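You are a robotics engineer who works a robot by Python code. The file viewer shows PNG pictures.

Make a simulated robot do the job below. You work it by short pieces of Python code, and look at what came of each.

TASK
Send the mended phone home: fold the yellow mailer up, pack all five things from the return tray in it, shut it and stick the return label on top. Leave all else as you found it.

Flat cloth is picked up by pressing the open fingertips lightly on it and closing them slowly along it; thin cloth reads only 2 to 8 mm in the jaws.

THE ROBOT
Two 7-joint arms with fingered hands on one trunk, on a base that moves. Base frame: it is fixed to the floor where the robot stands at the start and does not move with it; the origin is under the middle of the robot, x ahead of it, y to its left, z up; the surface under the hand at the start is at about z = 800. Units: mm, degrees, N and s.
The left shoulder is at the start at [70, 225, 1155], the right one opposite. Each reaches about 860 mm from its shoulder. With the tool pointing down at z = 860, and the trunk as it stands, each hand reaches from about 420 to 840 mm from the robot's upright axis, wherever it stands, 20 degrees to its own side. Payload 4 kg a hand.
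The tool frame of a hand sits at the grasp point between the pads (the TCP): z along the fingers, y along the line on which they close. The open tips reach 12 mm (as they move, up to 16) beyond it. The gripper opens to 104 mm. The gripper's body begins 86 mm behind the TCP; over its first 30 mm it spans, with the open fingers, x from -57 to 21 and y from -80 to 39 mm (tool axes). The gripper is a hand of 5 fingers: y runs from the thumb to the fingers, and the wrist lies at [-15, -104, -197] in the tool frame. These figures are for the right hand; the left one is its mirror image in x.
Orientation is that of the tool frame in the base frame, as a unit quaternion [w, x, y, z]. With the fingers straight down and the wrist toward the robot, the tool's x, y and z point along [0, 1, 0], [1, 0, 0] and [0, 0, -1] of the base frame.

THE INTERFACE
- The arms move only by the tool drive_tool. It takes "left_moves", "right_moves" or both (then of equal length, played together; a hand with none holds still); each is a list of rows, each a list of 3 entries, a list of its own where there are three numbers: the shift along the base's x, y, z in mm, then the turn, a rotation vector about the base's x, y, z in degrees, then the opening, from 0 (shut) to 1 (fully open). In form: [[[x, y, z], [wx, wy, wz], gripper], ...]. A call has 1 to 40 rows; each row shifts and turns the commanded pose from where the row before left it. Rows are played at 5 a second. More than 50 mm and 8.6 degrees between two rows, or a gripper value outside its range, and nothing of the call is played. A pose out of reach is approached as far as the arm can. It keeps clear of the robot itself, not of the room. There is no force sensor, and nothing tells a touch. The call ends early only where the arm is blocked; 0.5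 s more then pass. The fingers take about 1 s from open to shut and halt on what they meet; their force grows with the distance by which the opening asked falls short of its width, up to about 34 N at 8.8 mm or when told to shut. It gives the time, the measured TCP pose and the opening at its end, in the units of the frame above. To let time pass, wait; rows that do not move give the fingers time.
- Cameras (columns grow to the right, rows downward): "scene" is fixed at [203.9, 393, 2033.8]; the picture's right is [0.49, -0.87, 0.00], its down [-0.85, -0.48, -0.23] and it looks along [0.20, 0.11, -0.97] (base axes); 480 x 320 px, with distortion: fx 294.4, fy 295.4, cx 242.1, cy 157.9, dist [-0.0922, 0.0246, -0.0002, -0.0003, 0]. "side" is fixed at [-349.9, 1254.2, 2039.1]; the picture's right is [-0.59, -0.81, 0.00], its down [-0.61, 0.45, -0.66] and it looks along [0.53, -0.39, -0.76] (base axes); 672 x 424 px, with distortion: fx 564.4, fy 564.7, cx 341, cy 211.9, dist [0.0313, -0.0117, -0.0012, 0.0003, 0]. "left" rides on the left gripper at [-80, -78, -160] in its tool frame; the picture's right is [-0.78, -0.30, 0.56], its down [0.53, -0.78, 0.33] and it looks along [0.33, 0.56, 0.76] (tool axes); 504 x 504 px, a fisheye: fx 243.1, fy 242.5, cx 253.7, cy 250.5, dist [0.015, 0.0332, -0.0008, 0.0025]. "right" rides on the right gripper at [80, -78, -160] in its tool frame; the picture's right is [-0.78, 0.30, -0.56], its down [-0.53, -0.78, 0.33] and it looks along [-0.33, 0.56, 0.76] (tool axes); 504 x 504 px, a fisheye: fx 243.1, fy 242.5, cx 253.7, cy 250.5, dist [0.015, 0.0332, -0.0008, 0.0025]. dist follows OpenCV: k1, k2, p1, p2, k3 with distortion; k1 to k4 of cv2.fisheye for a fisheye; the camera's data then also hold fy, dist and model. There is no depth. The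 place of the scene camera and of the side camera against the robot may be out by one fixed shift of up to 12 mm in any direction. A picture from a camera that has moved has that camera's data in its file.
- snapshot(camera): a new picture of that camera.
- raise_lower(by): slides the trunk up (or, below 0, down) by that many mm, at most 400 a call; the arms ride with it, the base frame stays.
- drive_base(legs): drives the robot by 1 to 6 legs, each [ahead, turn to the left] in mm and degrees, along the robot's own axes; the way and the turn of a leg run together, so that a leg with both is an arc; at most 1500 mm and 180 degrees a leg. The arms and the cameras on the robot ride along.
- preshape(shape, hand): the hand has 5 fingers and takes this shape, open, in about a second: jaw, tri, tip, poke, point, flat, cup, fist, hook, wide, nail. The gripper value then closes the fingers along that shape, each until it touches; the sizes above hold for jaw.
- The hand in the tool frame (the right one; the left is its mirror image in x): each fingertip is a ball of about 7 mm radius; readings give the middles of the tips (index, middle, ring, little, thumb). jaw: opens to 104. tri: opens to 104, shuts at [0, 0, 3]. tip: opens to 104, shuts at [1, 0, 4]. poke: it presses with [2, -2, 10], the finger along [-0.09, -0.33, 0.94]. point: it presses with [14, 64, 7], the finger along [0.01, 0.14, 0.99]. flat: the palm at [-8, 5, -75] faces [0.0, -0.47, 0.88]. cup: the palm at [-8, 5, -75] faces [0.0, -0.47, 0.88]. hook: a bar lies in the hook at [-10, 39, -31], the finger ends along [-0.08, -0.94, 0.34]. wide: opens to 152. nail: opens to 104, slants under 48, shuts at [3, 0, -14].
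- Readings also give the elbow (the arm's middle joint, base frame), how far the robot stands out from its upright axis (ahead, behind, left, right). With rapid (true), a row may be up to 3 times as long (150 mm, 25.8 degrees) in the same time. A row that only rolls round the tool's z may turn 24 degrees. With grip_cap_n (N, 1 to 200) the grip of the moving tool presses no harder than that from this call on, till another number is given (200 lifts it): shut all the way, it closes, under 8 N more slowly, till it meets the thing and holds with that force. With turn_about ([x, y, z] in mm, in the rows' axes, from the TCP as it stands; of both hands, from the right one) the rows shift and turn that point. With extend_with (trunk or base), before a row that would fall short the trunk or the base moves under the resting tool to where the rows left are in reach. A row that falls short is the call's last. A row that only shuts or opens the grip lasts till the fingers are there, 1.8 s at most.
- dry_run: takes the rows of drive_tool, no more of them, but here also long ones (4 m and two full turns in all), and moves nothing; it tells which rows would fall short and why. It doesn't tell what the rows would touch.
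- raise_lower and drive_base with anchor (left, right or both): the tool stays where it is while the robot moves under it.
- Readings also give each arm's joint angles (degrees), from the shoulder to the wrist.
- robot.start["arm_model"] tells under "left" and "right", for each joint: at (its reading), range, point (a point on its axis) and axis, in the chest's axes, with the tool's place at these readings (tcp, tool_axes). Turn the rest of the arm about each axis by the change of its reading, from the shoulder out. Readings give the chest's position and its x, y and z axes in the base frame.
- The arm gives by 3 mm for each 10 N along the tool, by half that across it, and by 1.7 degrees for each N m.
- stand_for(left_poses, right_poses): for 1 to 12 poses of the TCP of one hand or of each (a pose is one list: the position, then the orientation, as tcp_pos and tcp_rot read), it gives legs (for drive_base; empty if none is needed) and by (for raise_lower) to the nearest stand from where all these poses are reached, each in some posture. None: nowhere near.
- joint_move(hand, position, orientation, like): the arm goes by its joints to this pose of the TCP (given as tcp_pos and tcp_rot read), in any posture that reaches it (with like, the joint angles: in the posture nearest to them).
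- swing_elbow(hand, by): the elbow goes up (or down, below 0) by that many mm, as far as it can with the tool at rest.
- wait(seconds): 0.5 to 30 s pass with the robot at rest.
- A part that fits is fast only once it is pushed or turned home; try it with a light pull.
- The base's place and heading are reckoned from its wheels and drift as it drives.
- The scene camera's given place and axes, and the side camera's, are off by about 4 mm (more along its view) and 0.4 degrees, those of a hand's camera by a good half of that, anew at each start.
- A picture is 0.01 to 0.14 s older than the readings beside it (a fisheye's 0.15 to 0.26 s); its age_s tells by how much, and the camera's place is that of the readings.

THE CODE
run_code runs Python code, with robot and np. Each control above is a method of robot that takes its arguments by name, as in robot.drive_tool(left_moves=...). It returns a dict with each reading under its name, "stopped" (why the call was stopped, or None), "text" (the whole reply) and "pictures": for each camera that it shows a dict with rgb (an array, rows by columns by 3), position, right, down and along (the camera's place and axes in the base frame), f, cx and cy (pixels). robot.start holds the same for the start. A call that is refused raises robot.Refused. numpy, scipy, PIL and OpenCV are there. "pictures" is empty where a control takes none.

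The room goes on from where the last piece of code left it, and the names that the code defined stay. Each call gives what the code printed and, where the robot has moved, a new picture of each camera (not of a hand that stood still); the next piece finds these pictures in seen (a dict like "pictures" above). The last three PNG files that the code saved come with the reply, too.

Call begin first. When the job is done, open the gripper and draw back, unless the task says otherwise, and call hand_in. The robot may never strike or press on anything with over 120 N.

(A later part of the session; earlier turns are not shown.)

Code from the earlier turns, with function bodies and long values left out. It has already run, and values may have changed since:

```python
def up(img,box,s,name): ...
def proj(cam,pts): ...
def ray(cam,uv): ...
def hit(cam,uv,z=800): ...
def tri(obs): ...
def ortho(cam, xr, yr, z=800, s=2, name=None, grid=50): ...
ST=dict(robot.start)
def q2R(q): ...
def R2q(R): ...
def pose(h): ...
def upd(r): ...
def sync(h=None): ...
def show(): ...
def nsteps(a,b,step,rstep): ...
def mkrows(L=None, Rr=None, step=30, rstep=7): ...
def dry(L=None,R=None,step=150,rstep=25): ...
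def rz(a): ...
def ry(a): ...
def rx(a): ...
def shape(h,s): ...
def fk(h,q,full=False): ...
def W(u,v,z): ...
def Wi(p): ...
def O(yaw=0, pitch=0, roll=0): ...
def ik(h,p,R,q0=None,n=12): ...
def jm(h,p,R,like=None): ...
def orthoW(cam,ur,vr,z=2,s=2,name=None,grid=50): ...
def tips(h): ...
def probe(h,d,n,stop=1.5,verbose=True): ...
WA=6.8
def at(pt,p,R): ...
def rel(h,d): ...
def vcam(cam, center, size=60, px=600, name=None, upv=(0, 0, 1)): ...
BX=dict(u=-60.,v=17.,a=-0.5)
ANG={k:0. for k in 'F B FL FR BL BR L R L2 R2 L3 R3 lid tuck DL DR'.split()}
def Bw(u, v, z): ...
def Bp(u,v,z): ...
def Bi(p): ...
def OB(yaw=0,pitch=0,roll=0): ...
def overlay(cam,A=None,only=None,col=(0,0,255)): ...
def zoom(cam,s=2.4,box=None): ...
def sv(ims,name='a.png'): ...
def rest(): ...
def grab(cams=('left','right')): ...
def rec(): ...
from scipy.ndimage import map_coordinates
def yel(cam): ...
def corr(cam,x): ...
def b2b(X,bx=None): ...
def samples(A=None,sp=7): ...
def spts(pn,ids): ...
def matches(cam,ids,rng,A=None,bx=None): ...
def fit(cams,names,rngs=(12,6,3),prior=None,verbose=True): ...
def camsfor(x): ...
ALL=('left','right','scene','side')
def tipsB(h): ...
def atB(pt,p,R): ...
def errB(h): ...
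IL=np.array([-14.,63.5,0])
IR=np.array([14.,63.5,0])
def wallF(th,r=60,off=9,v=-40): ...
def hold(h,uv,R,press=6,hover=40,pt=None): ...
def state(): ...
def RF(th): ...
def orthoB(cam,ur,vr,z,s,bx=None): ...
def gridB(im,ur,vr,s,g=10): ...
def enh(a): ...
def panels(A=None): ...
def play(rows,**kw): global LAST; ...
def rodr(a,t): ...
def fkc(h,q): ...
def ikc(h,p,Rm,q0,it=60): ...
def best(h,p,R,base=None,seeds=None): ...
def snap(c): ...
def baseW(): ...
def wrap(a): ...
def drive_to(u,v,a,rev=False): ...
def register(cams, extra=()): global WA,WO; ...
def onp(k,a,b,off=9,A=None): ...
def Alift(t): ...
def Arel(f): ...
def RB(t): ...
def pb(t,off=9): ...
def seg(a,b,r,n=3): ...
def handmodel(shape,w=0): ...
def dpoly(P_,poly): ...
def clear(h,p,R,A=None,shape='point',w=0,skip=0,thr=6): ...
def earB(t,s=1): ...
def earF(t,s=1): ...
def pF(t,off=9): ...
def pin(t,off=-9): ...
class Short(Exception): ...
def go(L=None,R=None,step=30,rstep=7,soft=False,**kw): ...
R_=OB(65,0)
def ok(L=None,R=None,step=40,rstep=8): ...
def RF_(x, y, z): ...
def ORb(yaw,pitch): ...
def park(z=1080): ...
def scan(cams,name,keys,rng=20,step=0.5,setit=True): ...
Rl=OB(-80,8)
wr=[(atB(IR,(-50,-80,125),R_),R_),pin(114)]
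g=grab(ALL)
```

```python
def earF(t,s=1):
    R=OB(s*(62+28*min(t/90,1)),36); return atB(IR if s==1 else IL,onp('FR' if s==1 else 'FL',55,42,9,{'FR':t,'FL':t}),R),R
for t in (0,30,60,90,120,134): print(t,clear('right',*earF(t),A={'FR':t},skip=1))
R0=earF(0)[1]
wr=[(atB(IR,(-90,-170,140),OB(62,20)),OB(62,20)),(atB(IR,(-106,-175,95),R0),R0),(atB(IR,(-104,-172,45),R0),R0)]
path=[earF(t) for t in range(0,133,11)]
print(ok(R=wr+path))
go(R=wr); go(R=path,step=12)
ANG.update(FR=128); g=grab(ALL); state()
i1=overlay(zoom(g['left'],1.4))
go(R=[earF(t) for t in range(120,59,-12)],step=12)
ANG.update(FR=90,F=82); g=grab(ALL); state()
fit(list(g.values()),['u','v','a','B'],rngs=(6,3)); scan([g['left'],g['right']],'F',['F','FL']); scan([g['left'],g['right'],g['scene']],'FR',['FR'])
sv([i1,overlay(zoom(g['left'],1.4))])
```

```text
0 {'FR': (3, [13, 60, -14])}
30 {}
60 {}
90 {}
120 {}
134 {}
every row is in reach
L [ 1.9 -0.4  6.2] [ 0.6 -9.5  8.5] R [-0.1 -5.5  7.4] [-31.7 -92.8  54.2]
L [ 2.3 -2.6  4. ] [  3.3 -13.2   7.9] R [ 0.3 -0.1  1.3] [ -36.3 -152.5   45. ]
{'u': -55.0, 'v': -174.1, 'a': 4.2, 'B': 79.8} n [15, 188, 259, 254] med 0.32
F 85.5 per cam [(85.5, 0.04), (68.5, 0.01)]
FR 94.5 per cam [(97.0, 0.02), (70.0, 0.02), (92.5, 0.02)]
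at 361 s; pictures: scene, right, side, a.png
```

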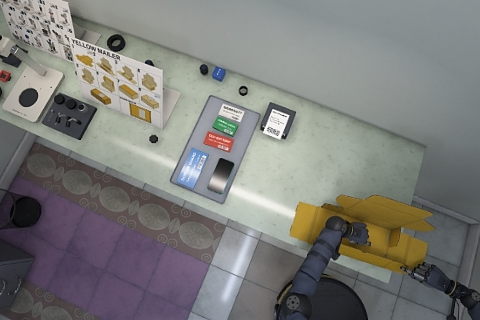

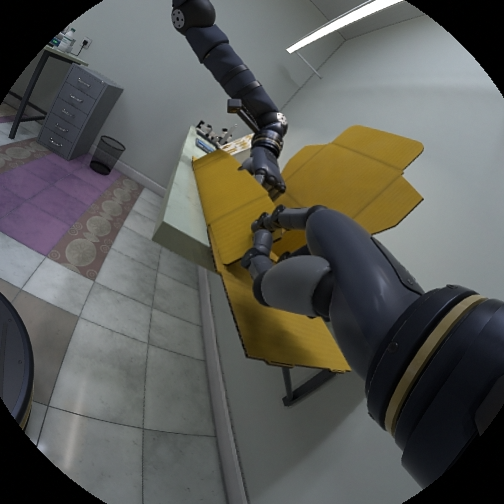

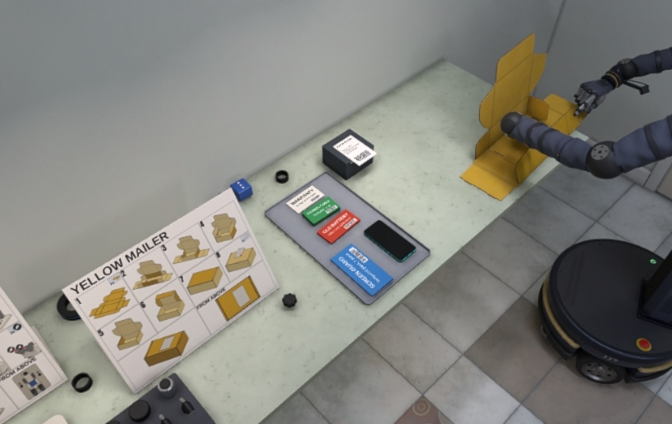

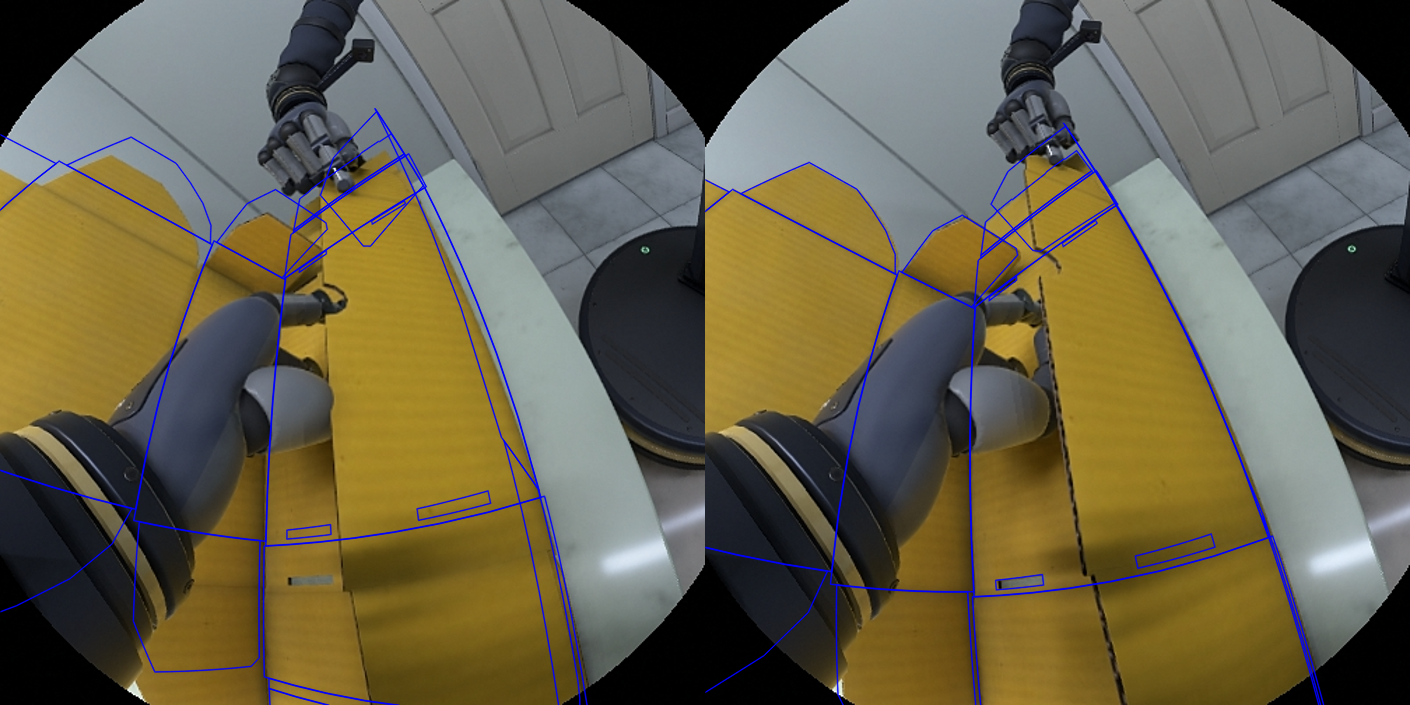

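```python
go(R=[(rel('right',[-25,-10,20]),),(rel('right',[-55,-30,50]),),(rel('right',[-50,-60,100]),)],step=12)
ANG.update(FR=10,F=105); g=grab(ALL); state()
fit(list(g.values()),['u','v','a','B'],rngs=(12,6,3)); scan([g['left'],g['right']],'F',['F','FL'],30); scan([g['left'],g['right'],g['scene']],'FR',['FR'],30)
sv([overlay(zoom(g['left'],1.4)),overlay(zoom(g['right'],1.4))])
```

```text
L [ 2.4 -3.2  5. ] [ -5.3 -34.8   8.3] R [-1.2 -0.8 -1. ] [-113.1 -227.2  144.6]
{'u': -56.1, 'v': -172.1, 'a': 4.5, 'B': 79.6} n [151, 263, 270, 279] med 0.36
F 101.5 per cam [(101.5, 0.13), (107.0, 0.04)]
FR 2.0 per cam [(3.0, 0.05), (1.5, 0.15), (4.0, 0.07)]
at 364 s; pictures: scene, right, left, side, a.png
```

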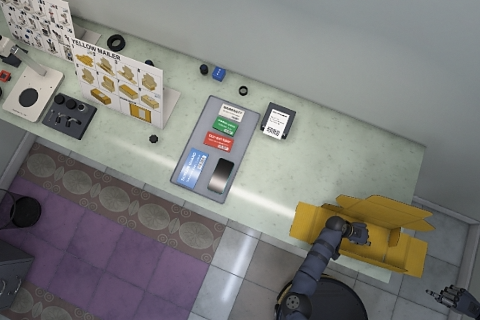

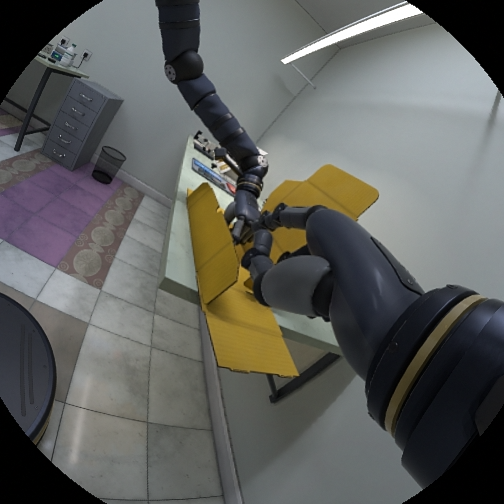

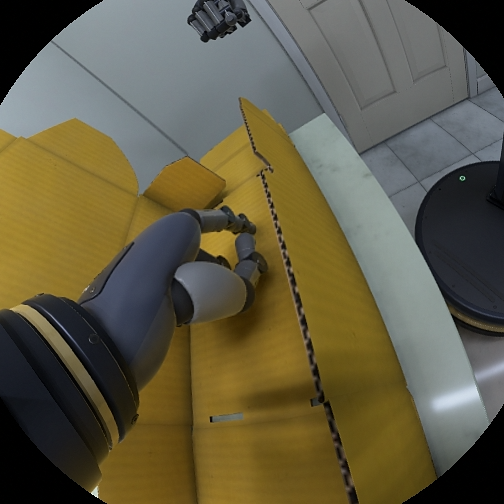

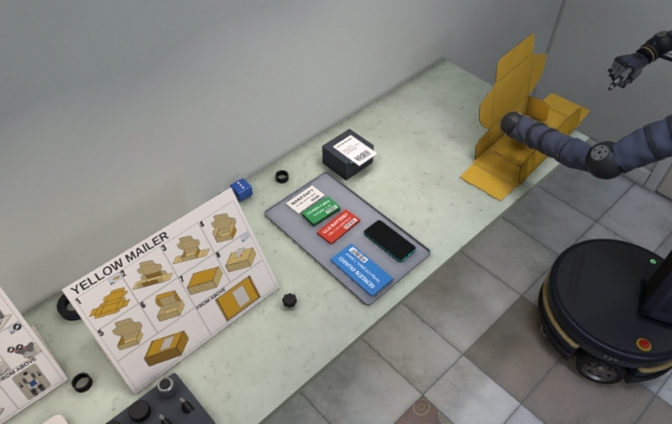

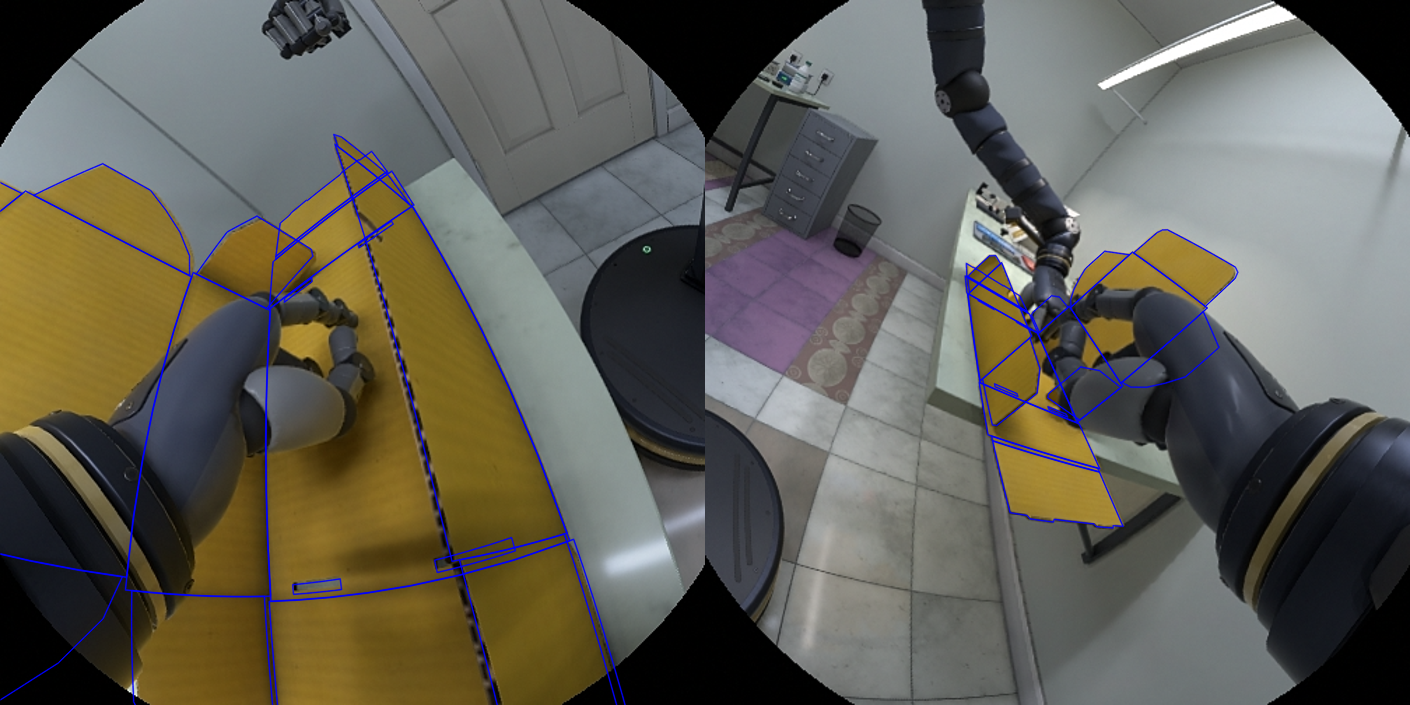

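```python
go(L=[(rel('left',[0,0,15]),),(rel('left',[-10,10,140]),)])
shape('left','jaw')
def pinchwall(k,b,t,r=54,yaw=0):
    return Bp(*onp(k,r,b,0,{k:t}))
Rl=OB(0,0)
p1=pinchwall('F',-25,101.5)
print(ok(L=[(p1+[0,0,80],Rl,0.4),(p1,Rl)]))
go(L=[(p1+[0,0,85],Rl,0.4)]); go(L=(p1,Rl),step=20)
go(L=(None,None,0.0),grip_cap_n=25); go(L=(None,None,0.0))
print(errB('left'),ST['left_width'])
p2=pinchwall('F',-25,85)+[0,0,-3]
go(L=(p2,OB(0,-6)),step=5)
ANG.update(F=86); g=grab(ALL); show(); print(errB('left'))
fit(list(g.values()),['u','v','a','B'],rngs=(12,6,3)); scan([g['left'],g['right']],'F',['F','FL','FR'],20)
sv([overlay(zoom(g['left'],1.4)),overlay(zoom(g['right'],1.4))])
```

```text
every row is in reach
[ 1.5  2.1 -0.5] 0.1
left [ 317.8 -110.2  852.7] err [1.4 1.3 0.4] rot err 0.4 w 0.1 jaw J [ 33.  19. -72. 108.  11. -82.  57.] elb [  11.  107. 1028.]
right [ 335.6 -368.2  909.1] err [-0.4 -0.3  0.7] rot err 0.2 w 95.9 point J [-49.  54.  10. 115. -40.  39.  71.] elb [ 131. -755. 1149.]
t 375.8 base [-51.5, -293.2, 29.1] chest [-51.3, -290.0, 1290.7]
[1.6 1.  0.4]
{'u': -74.2, 'v': -163.2, 'a': 15.0, 'B': 79.8} n [196, 210, 247, 326] med 0.41
F 97.5 per cam [(97.5, 0.08), (97.5, 0.05)]
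at 376 s; pictures: scene, left, side, a.png
```

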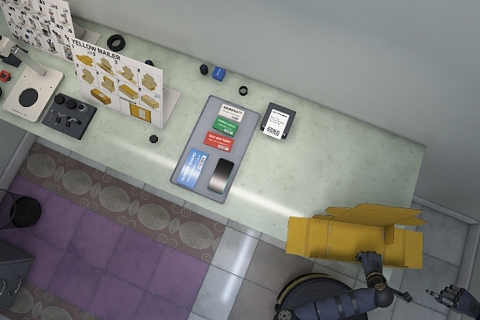

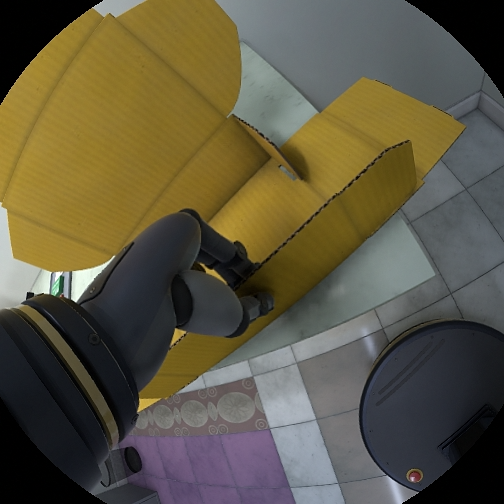

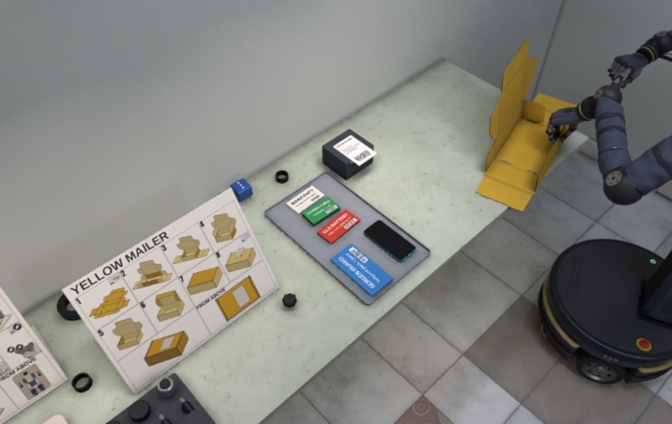

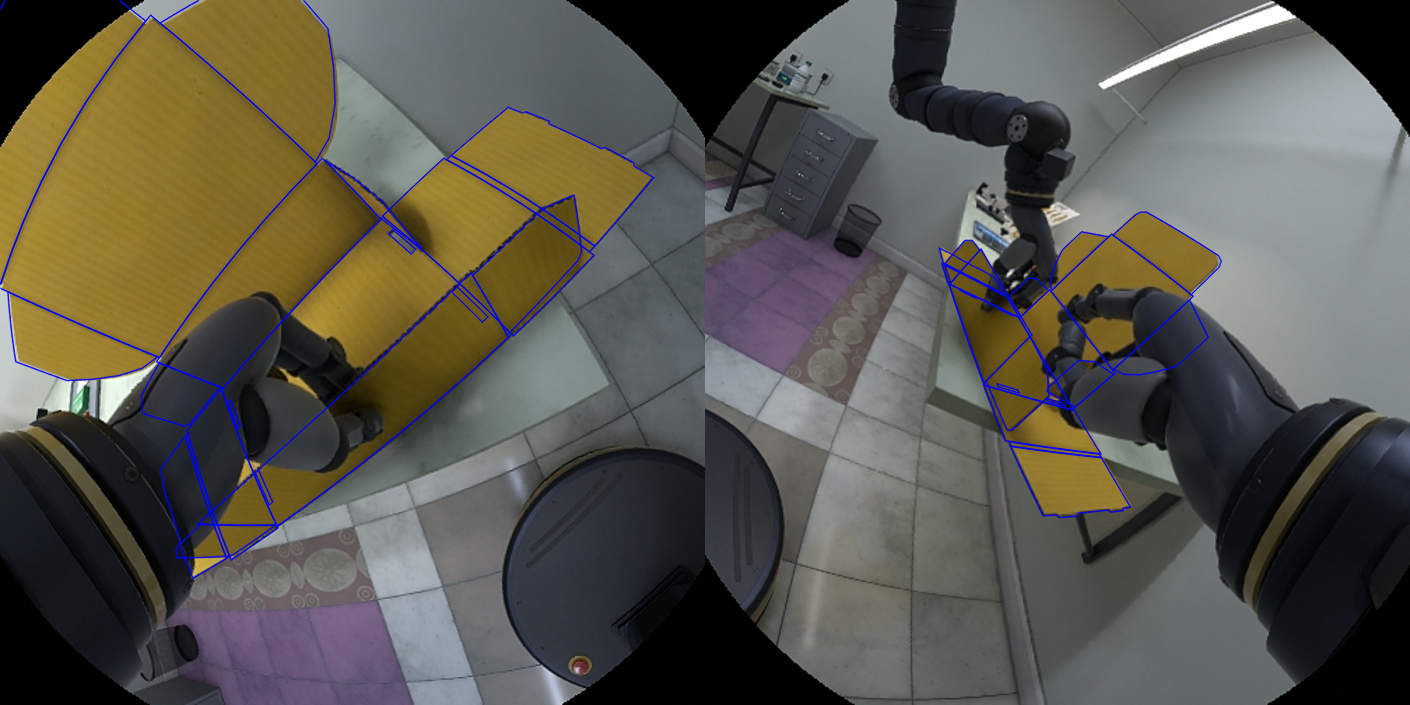

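```python
go(L=(None,None,0.4),grip_cap_n=200); go(L=(rel('left',[0,0,100]),))
shape('left','point'); rest()
g=grab(ALL); fit(list(g.values()),['u','v','a','B'],rngs=(12,6,3)); scan([g['left'],g['right']],'F',['F','FL','FR'],20)
Rl=OB(-86,6)
for u in (-35,-50,-56,-60): print(u,clear('left',atB(IL,(u,-50,9),Rl),Rl,{'F':88,'FR':132},skip=1,thr=10))
print(ok(L=[(atB(IL,(-30,-50,140),Rl),Rl),(atB(IL,(-30,-50,9),Rl),Rl),(atB(IL,(-58,-50,9),Rl),Rl)]))
print(ST['left_fingertips'])
```

```text
{'u': -73.4, 'v': -163.4, 'a': 15.1, 'B': 79.9} n [274, 267, 312, 329] med 0.43
F 97.5 per cam [(97.5, 0.14), (94.0, 0.03)]
-35 {}
-50 {'F': (4, [-16, -12, -56])}
-56 {'F': (-2, [-16, -12, -56])}
-60 {'F': (-6, [-16, -12, -56])}
every row is in reach
[[-14.0, 62.9, 1.1], [10.2, -6.5, -56.8], [24.6, -9.8, -62.6], [37.3, -10.7, -66.5], [-18.1, 31.0, -27.1]]
at 381 s; pictures: scene, left, side
```

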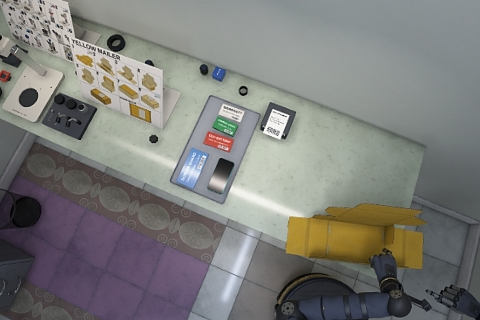

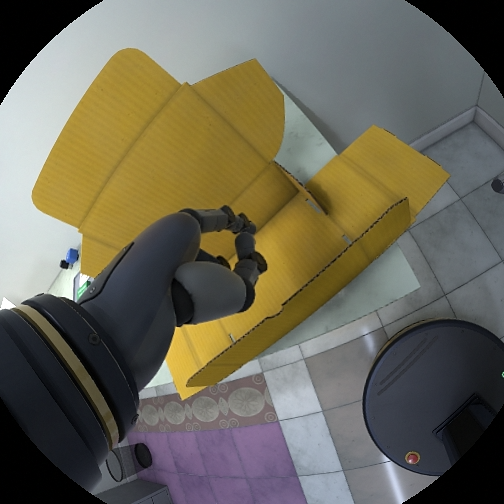

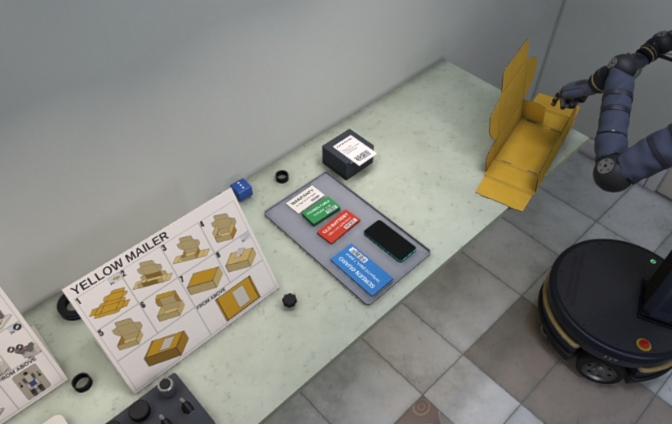

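```python
hold('left',(-30,-50),Rl,4,140)
go(L=(atB(IL,(-58,-50,5),Rl),),step=5)
go(L=(rel('left',[0,0,-3]),))
ANG.update(F=88); g=grab(ALL); state()
fit(list(g.values()),['u','v','a','B'],rngs=(12,6,3)); scan([g['left'],g['right']],'F',['F','FL','FR'],20)
sv([overlay(zoom(g['left'],1.4)),overlay(zoom(g['right'],1.4))])
```

```text
L [ 2.8 -0.9  4. ] [-55.7 -50.3   7.1] R [-0.7 -0.   0.8] [-138.3 -216.3  146.2]
{'u': -81.5, 'v': -165.8, 'a': 14.4, 'B': 79.7} n [157, 252, 265, 370] med 0.57
F 95.5 per cam [(95.5, 0.09), (95.0, 0.05)]
at 388 s; pictures: scene, left, side, a.png
```

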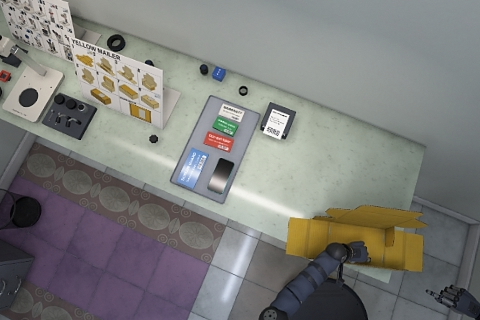

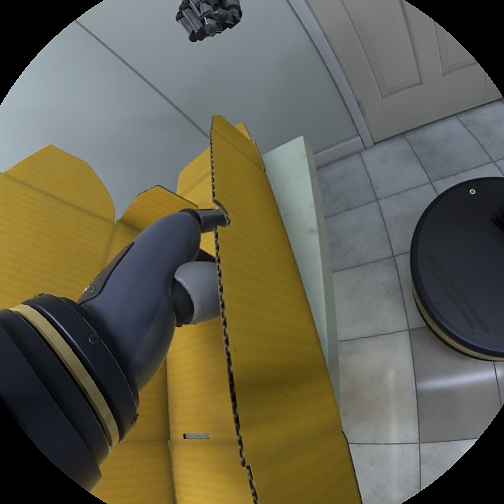

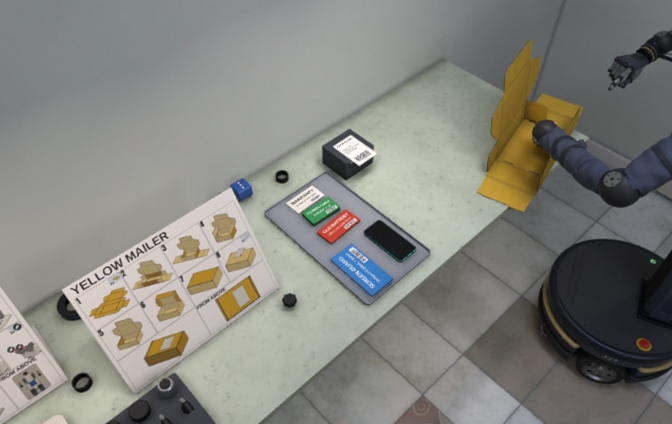

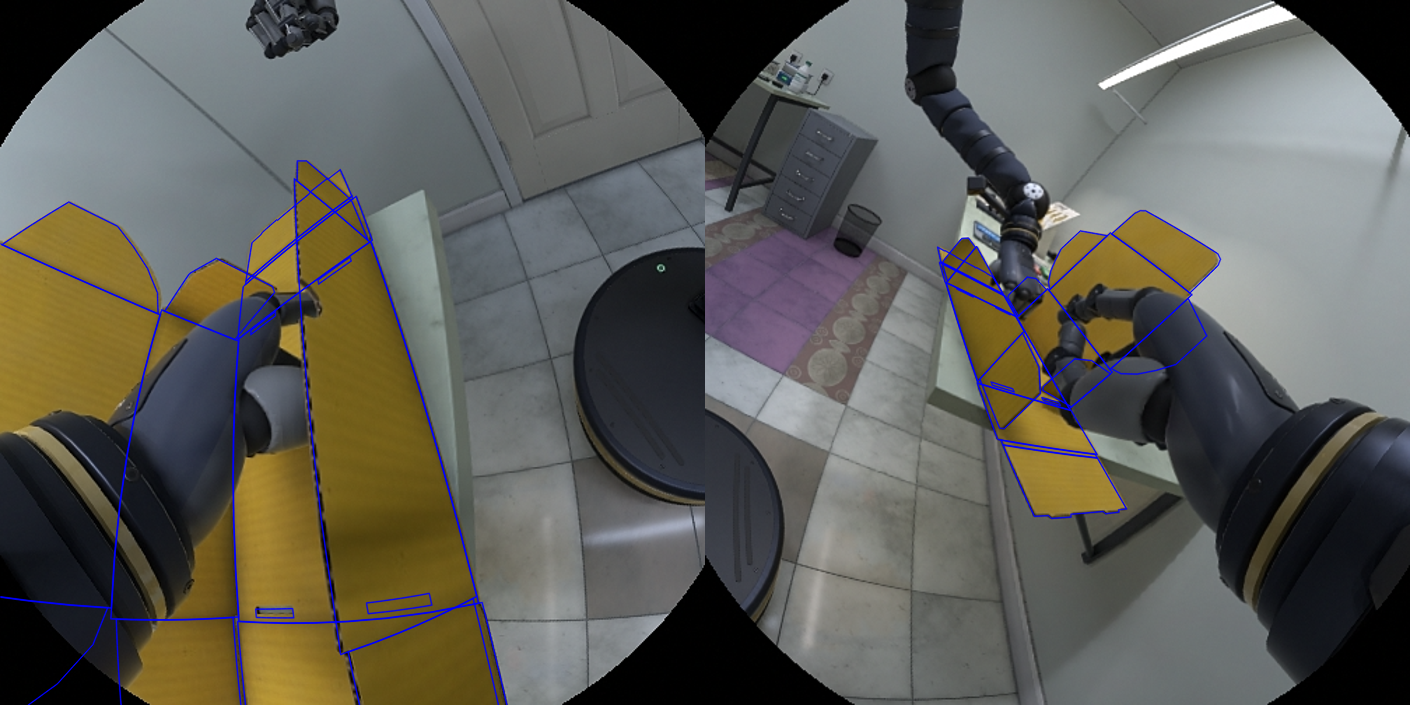

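```python
R_=OB(62,0)
def pin(t,off=-9): return atB(IR,onp('F',68,-104,off,{'F':t}),R_),R_
for t in (108,95,78): print(t,clear('right',*pin(t),A={'F':min(t,95.5)},skip=1))
wr=[(atB(IR,(-60,-130,135),R_),R_),(atB(IR,(-55,-104,110),R_),R_),pin(108)]
print(ok(R=wr+[pin(76)]))
go(R=wr); go(R=[pin(t) for t in (100,90,82,77)],step=5)
state()
t=tipsB('left')[0]
go(L=[(rel('left',[0,0,9]),)],step=5)
go(L=[(atB(IL,(t[0]-13,t[1],12),Rl),),(atB(IL,(t[0]-13,t[1],2),Rl),)],step=5)
go(R=[pin(92),(atB(IR,(-65,-104,112),R_),),(atB(IR,(-80,-170,140),R_),)])
ANG.update(F=84); g=grab(ALL); state()
fit(list(g.values()),['u','v','a','B'],rngs=(12,6,3)); scan([g['left'],g['right']],'F',['F','FL','FR'],20)
```

```text
108 {'FR': (2, [19, 19, -24])}
95 {'F': (-2, [13, 60, -14]), 'FR': (4, [13, 60, -14])}
78 {'F': (2, [13, 60, -14])}
every row is in reach
L [ 1.3 -1.1  3.2] [-47.2 -49.7   7.6] R [ 0.2 -0.5  0. ] [ -84.9 -105.2   69.9]
L [2.9 0.6 4.9] [-56.3 -48.5   7.9] R [-0.6  0.9 -0.6] [ -80.5 -170.4  139.7]
{'u': -85.1, 'v': -168.1, 'a': 13.0, 'B': 79.5} n [151, 272, 217, 369] med 0.55
F 87.5 per cam [(87.5, 0.08), (89.0, 0.08)]
at 399 s; pictures: scene, right, left, side
```

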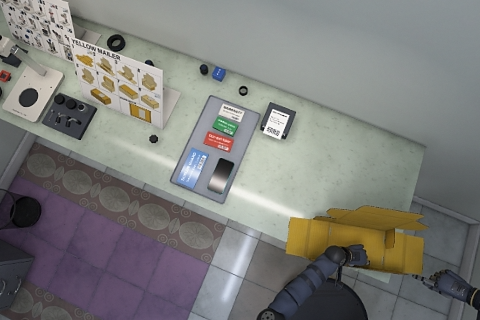

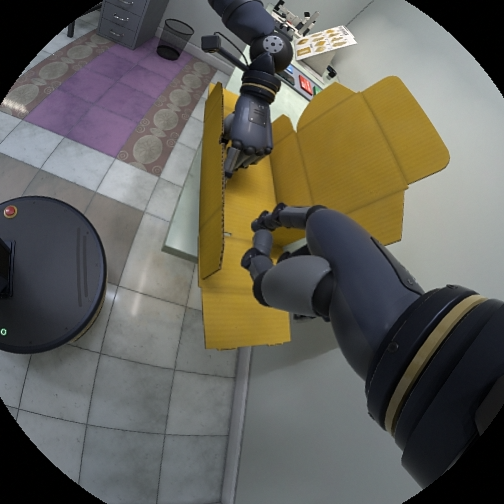

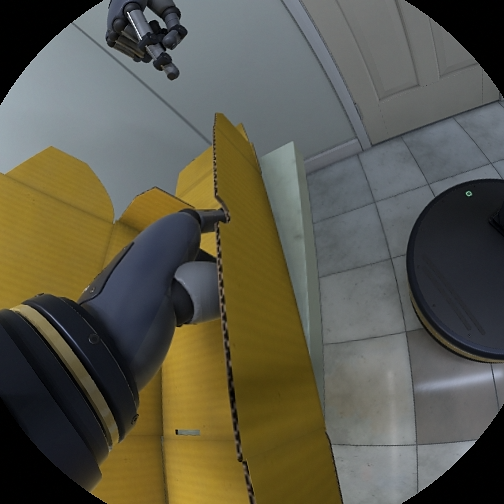

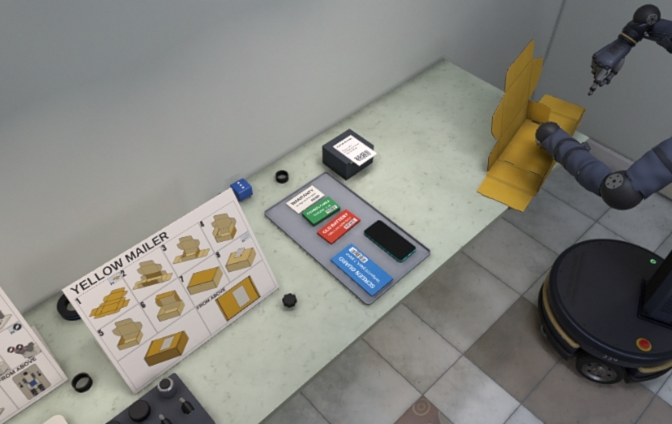

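```python
def earF(t,s=1):
    R=OB(s*(58+32*min(t/90,1)),24); return atB(IR if s==1 else IL,onp('FR' if s==1 else 'FL',56,30,9,{'FR':t,'FL':t}),R),R
for t in (0,30,60,90,120,134): print(t,clear('right',*earF(t),A={'FR':t},skip=1))
R0=earF(0)[1]
wr=[(atB(IR,(-104,-175,110),R0),R0),(atB(IR,(-102,-173,33),R0),R0)]
print(ok(R=wr+[earF(t) for t in range(0,133,22)]))
go(R=wr); go(R=[earF(t) for t in range(0,46,9)],step=8)
ANG.update(FR=42); g=grab(ALL); state()
fit(list(g.values()),['u','v','a','B'],rngs=(12,6,3)); scan([g['left'],g['right']],'F',['F','FL'],20)
sv([overlay(zoom(g['left'],1.4)),overlay(zoom(g['right'],1.4))])
```

```text
0 {'FR': (3, [13, 60, -14])}
30 {'FR': (5, [13, 60, -14])}
60 {}
90 {}
120 {}
134 {'BR': (5, [-25, 27, -33])}
every row is in reach
L [3.1 0.3 5. ] [-50.9 -48.8   8. ] R [-0.8 -0.3  0.6] [ -46.2 -164.1   32.5]
{'u': -86.1, 'v': -167.8, 'a': 13.1, 'B': 79.4} n [152, 272, 240, 322] med 0.57
F 89.0 per cam [(89.0, 0.1), (93.5, 0.02)]
at 404 s; pictures: scene, right, side, a.png
```

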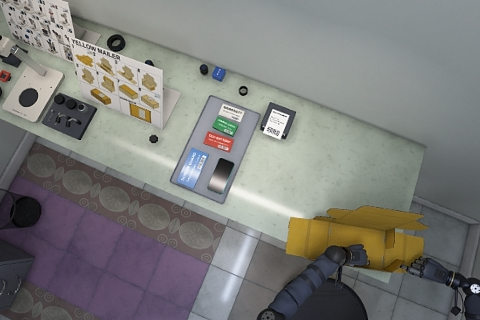

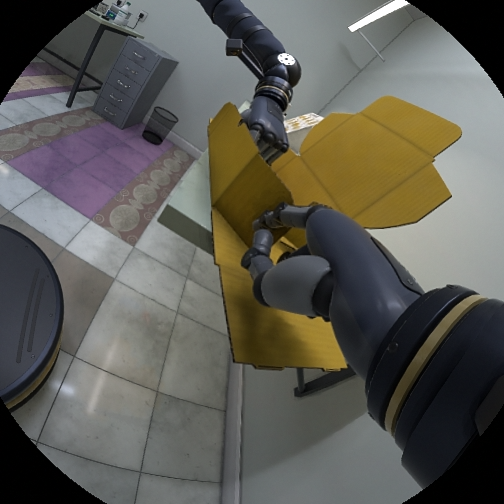

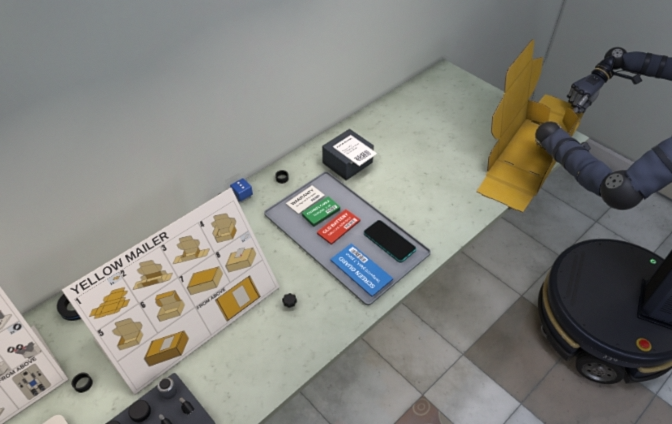

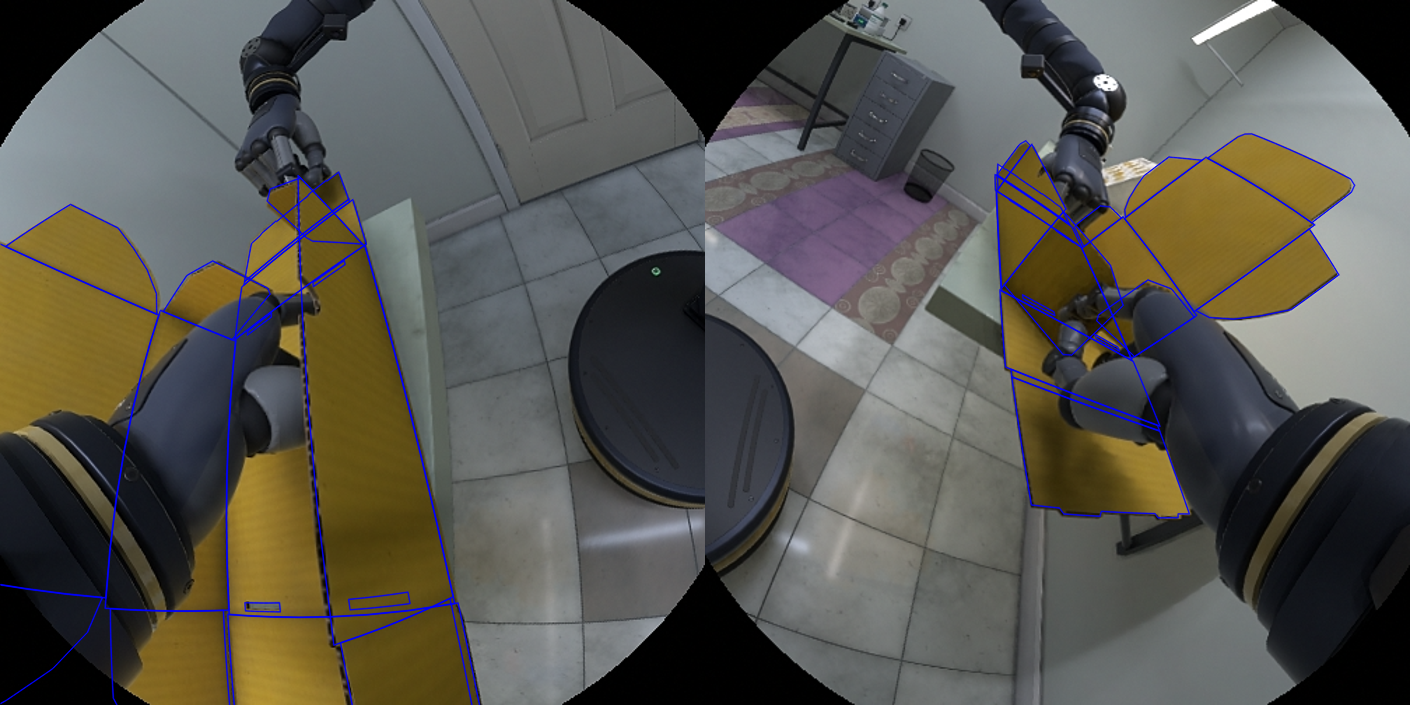

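```python
go(R=[earF(t) for t in range(54,131,9)]+[earF(131)],step=8)
rest(); state()
go(R=[earF(t) for t in range(120,59,-12)],step=12)
go(R=[(atB(IR,(-30,-175,60),OB(85,24)),OB(85,24)),(Bp(30,-110,140),OB(70,0))])
ANG.update(FR=90); g=grab(ALL); state()
fit(list(g.values()),['u','v','a','B'],rngs=(12,6,3)); scan([g['left'],g['right']],'F',['F','FL'],20); scan([g['left'],g['right']],'FR',['FR'],20); scan([g['left'],g['right']],'BR',['BR'],20)
sv([overlay(zoom(g['left'],1.4)),overlay(zoom(g['right'],1.4))])
```

```text
L [ 2.3 -0.2  4.5] [-51.5 -48.8   7.8] R [-0.2 -0.7 -2.4] [-30.9 -88.5  29.8]
L [ 2.3 -0.2  4.4] [-52.3 -48.3   7.2] R [-0.6 -1.4  0. ] [ 37.2 -47.9 140.2]
{'u': -83.5, 'v': -168.2, 'a': 13.1, 'B': 79.8} n [145, 337, 248, 309] med 0.59
F 89.0 per cam [(89.0, 0.09), (90.0, 0.06)]
FR 85.0 per cam [(110.0, 0.03), (85.0, 0.06)]
BR 89.01186291746737 per cam [(89.51186291746737, 0.07), (89.01186291746737, 0.16)]
at 414 s; pictures: scene, right, left, side, a.png
```

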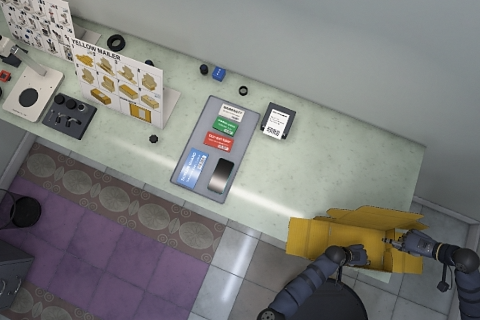

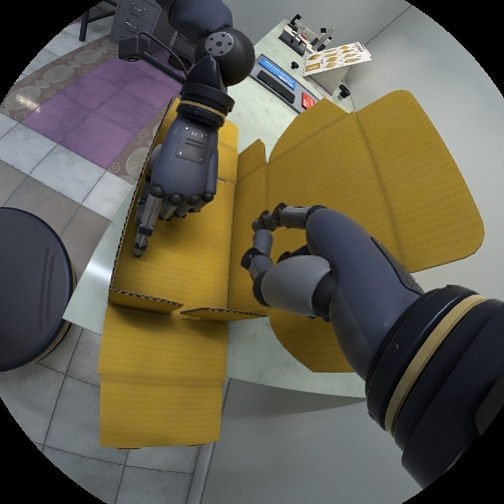

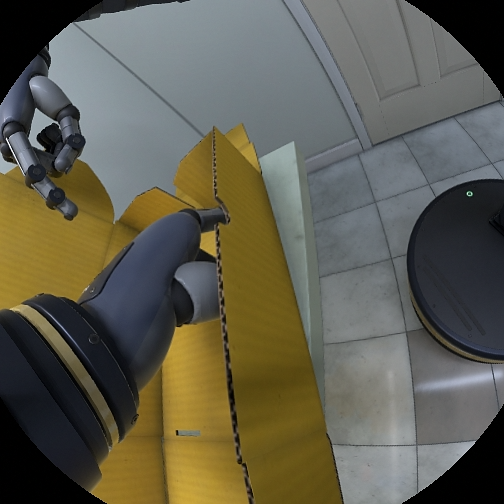

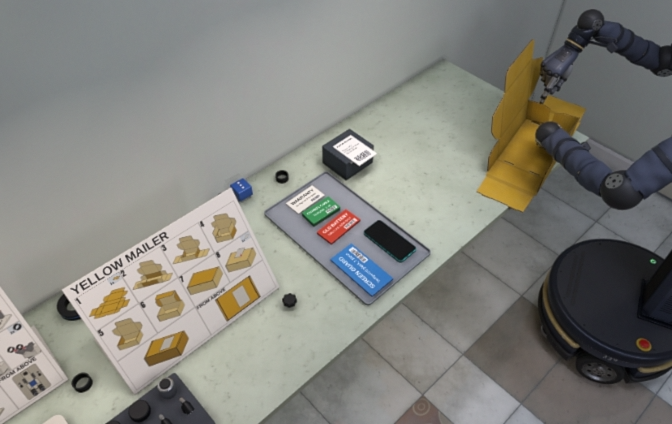

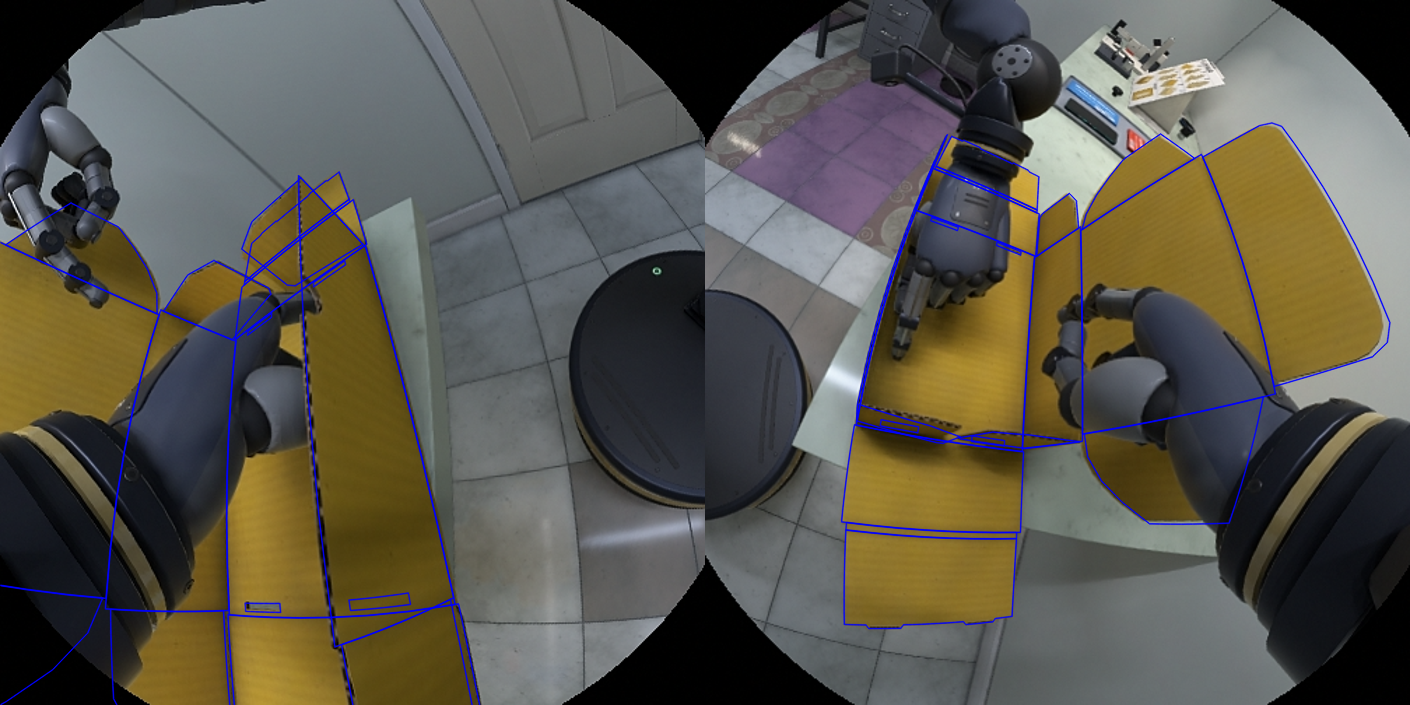

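```python
v=vcam(g['right'],Bp(0,-116,50),100,700,upv=rz(WA+BX['a']).apply([0,1,0]))
sv([v['rgb'],overlay(v,{'FR':93},only=['FR','BR','F','B','floor','slotR0','slotR1'])])
print(Bi(g['right']['position']))
```

```text
[ -77.1 -159.   299. ]
at 414 s; pictures: a.png
```

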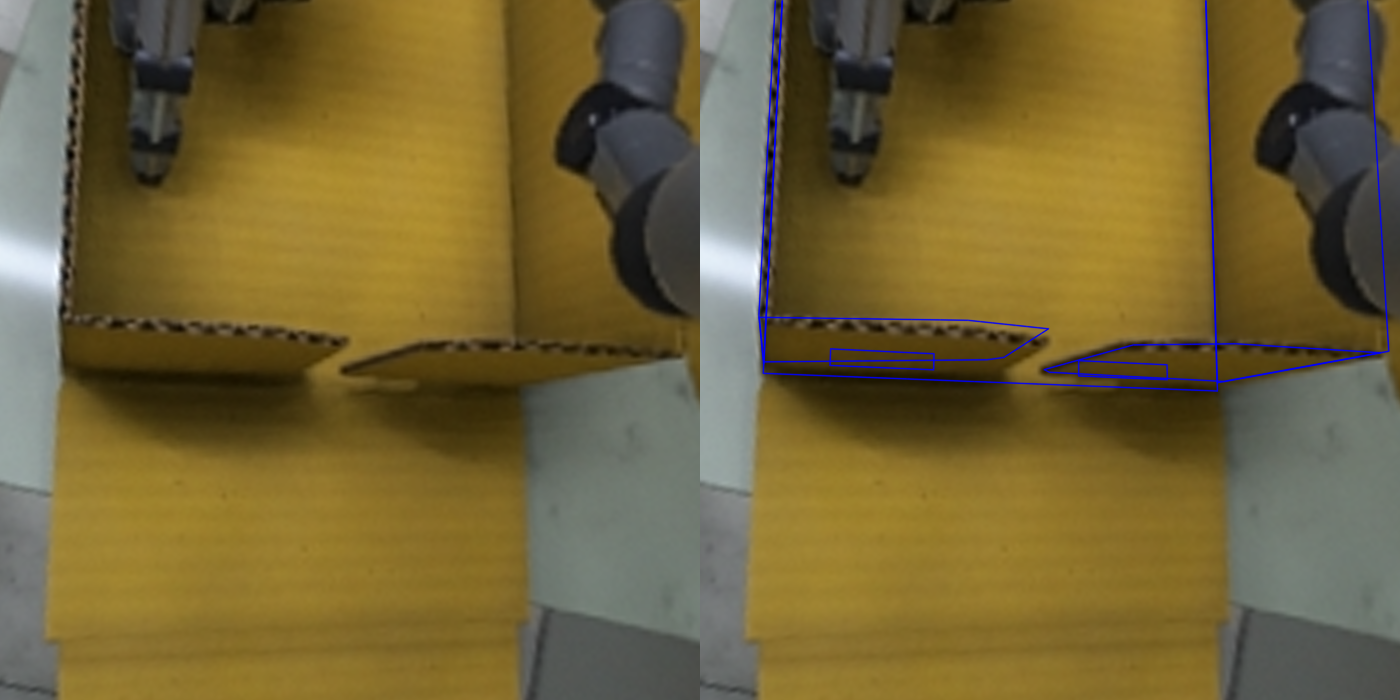

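```python
ANG['FR']=90.5
go(R=[(Bp(10,-200,150),OB(70,10))])
go(L=[(rel('left',[0,0,9]),),(atB(IL,(-14,-12,16),Rl),)],step=10); go(L=(atB(IL,(-14,-12,1),Rl),),step=4)
def pB(t,off=9):
    R=OB(100,38); return atB(IR,onp('B',70,-100,off,{'B':t}),R),R
for t in (80,94): print(t,clear('right',*pB(t),A={'B':t},skip=1))
R0=pB(80)[1]
wr=[(atB(IR,(40,-240,90),R0),R0),(atB(IR,(122,-215,70),R0),R0),(atB(IR,(115,-102,68),R0),R0)]
print(ok(R=wr+[pB(80),pB(94)]))
for w in wr: print(clear('right',w[0],R0))
```

```text
80 {'B': (0, [13, 60, -14]), 'BR': (3, [13, 60, -14]), 'lid': (0, [13, 60, -14]), 'DR': (1, [13, 60, -14])}
94 {'B': (3, [13, 60, -14]), 'BR': (4, [13, 60, -14]), 'lid': (3, [13, 60, -14]), 'DR': (3, [13, 60, -14])}
right hand would fall short: row 7, 8, 9 (row 7: the arm is stretched; short by 5.0 mm and 0.0 degrees; another posture of the arm reaches the last pose; with extend_with the robot looks for a place from which the rows are in reac
{}
{}
{}
at 418 s; pictures: scene, right, left, side
```

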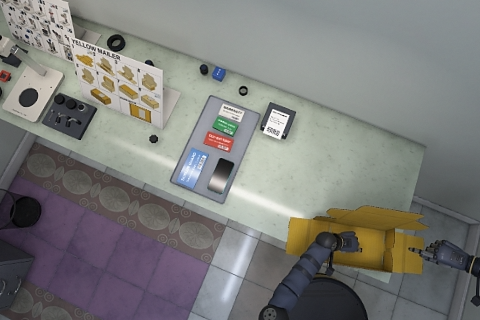

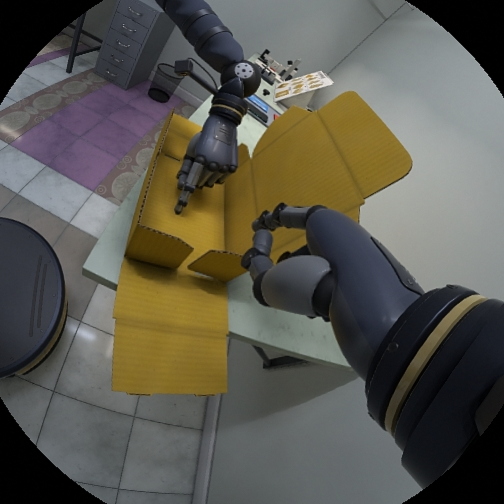

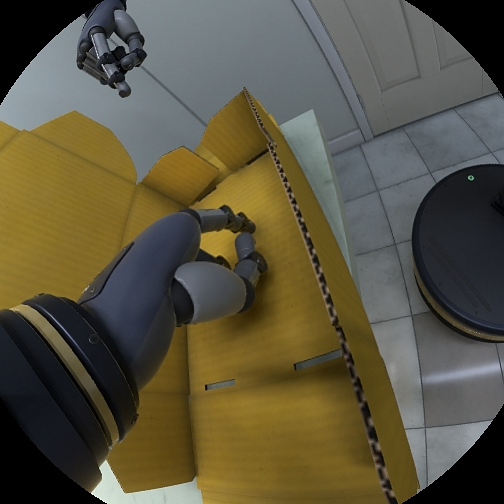

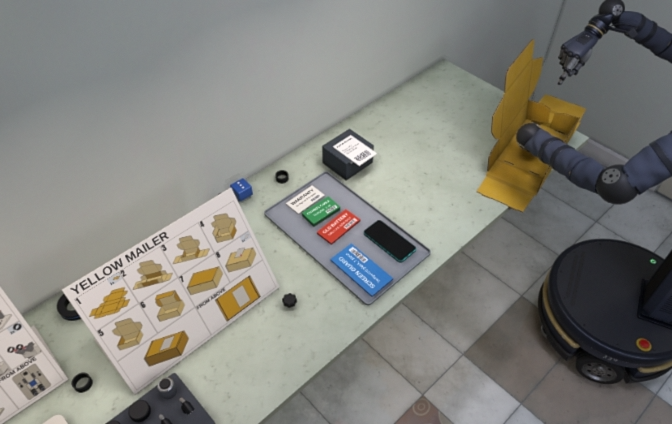

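```python
def pB(t,off=9):
    R=OB(86,45); return atB(IR,onp('B',64,-106,off,{'B':t}),R),R
for t in (80,94): print(t,clear('right',*pB(t),A={'B':t},skip=1))
R0=pB(80)[1]
wr=[(atB(IR,(40,-240,90),R0),R0),(atB(IR,(110,-190,64),R0),R0),(atB(IR,(108,-108,63),R0),R0)]
s=ok(R=wr+[pB(80),pB(94)]); print(s)
if s.startswith('every'):
    go(R=wr); go(R=[pB(t) for t in (80,86,92,95)],step=4); state()
    go(R=[pB(84),(atB(IR,(100,-108,64),R0),),(atB(IR,(100,-200,70),R0),),(atB(IR,(10,-240,130),OB(80,20)),OB(80,20))],step=15)
    ANG.update(B=89); g=grab(ALL); state()
    fit(list(g.values()),['u','v','a','B','lid'],rngs=(12,6,3)); scan([g['left'],g['right']],'F',['F','FL'],10)
    sv([overlay(zoom(g['left'],1.4)),overlay(zoom(g['right'],1.4))])
```

```text
80 {'B': (-2, [13, 60, -14]), 'BR': (-2, [13, 60, -14]), 'lid': (3, [13, 60, -14]), 'DR': (2, [12, 54, -42])}
94 {'B': (0, [13, 60, -14]), 'BR': (0, [13, 60, -14]), 'lid': (4, [13, 60, -14]), 'DR': (5, [13, 60, -14])}
right hand would fall short: row 8 (row 8: the arm is stretched; short by 19.0 mm and 0.0 degrees; another posture of the arm reaches the last pose; with extend_with the robot looks for a place from which the rows are in reach)
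at 418 s; pictures: scene, side
```

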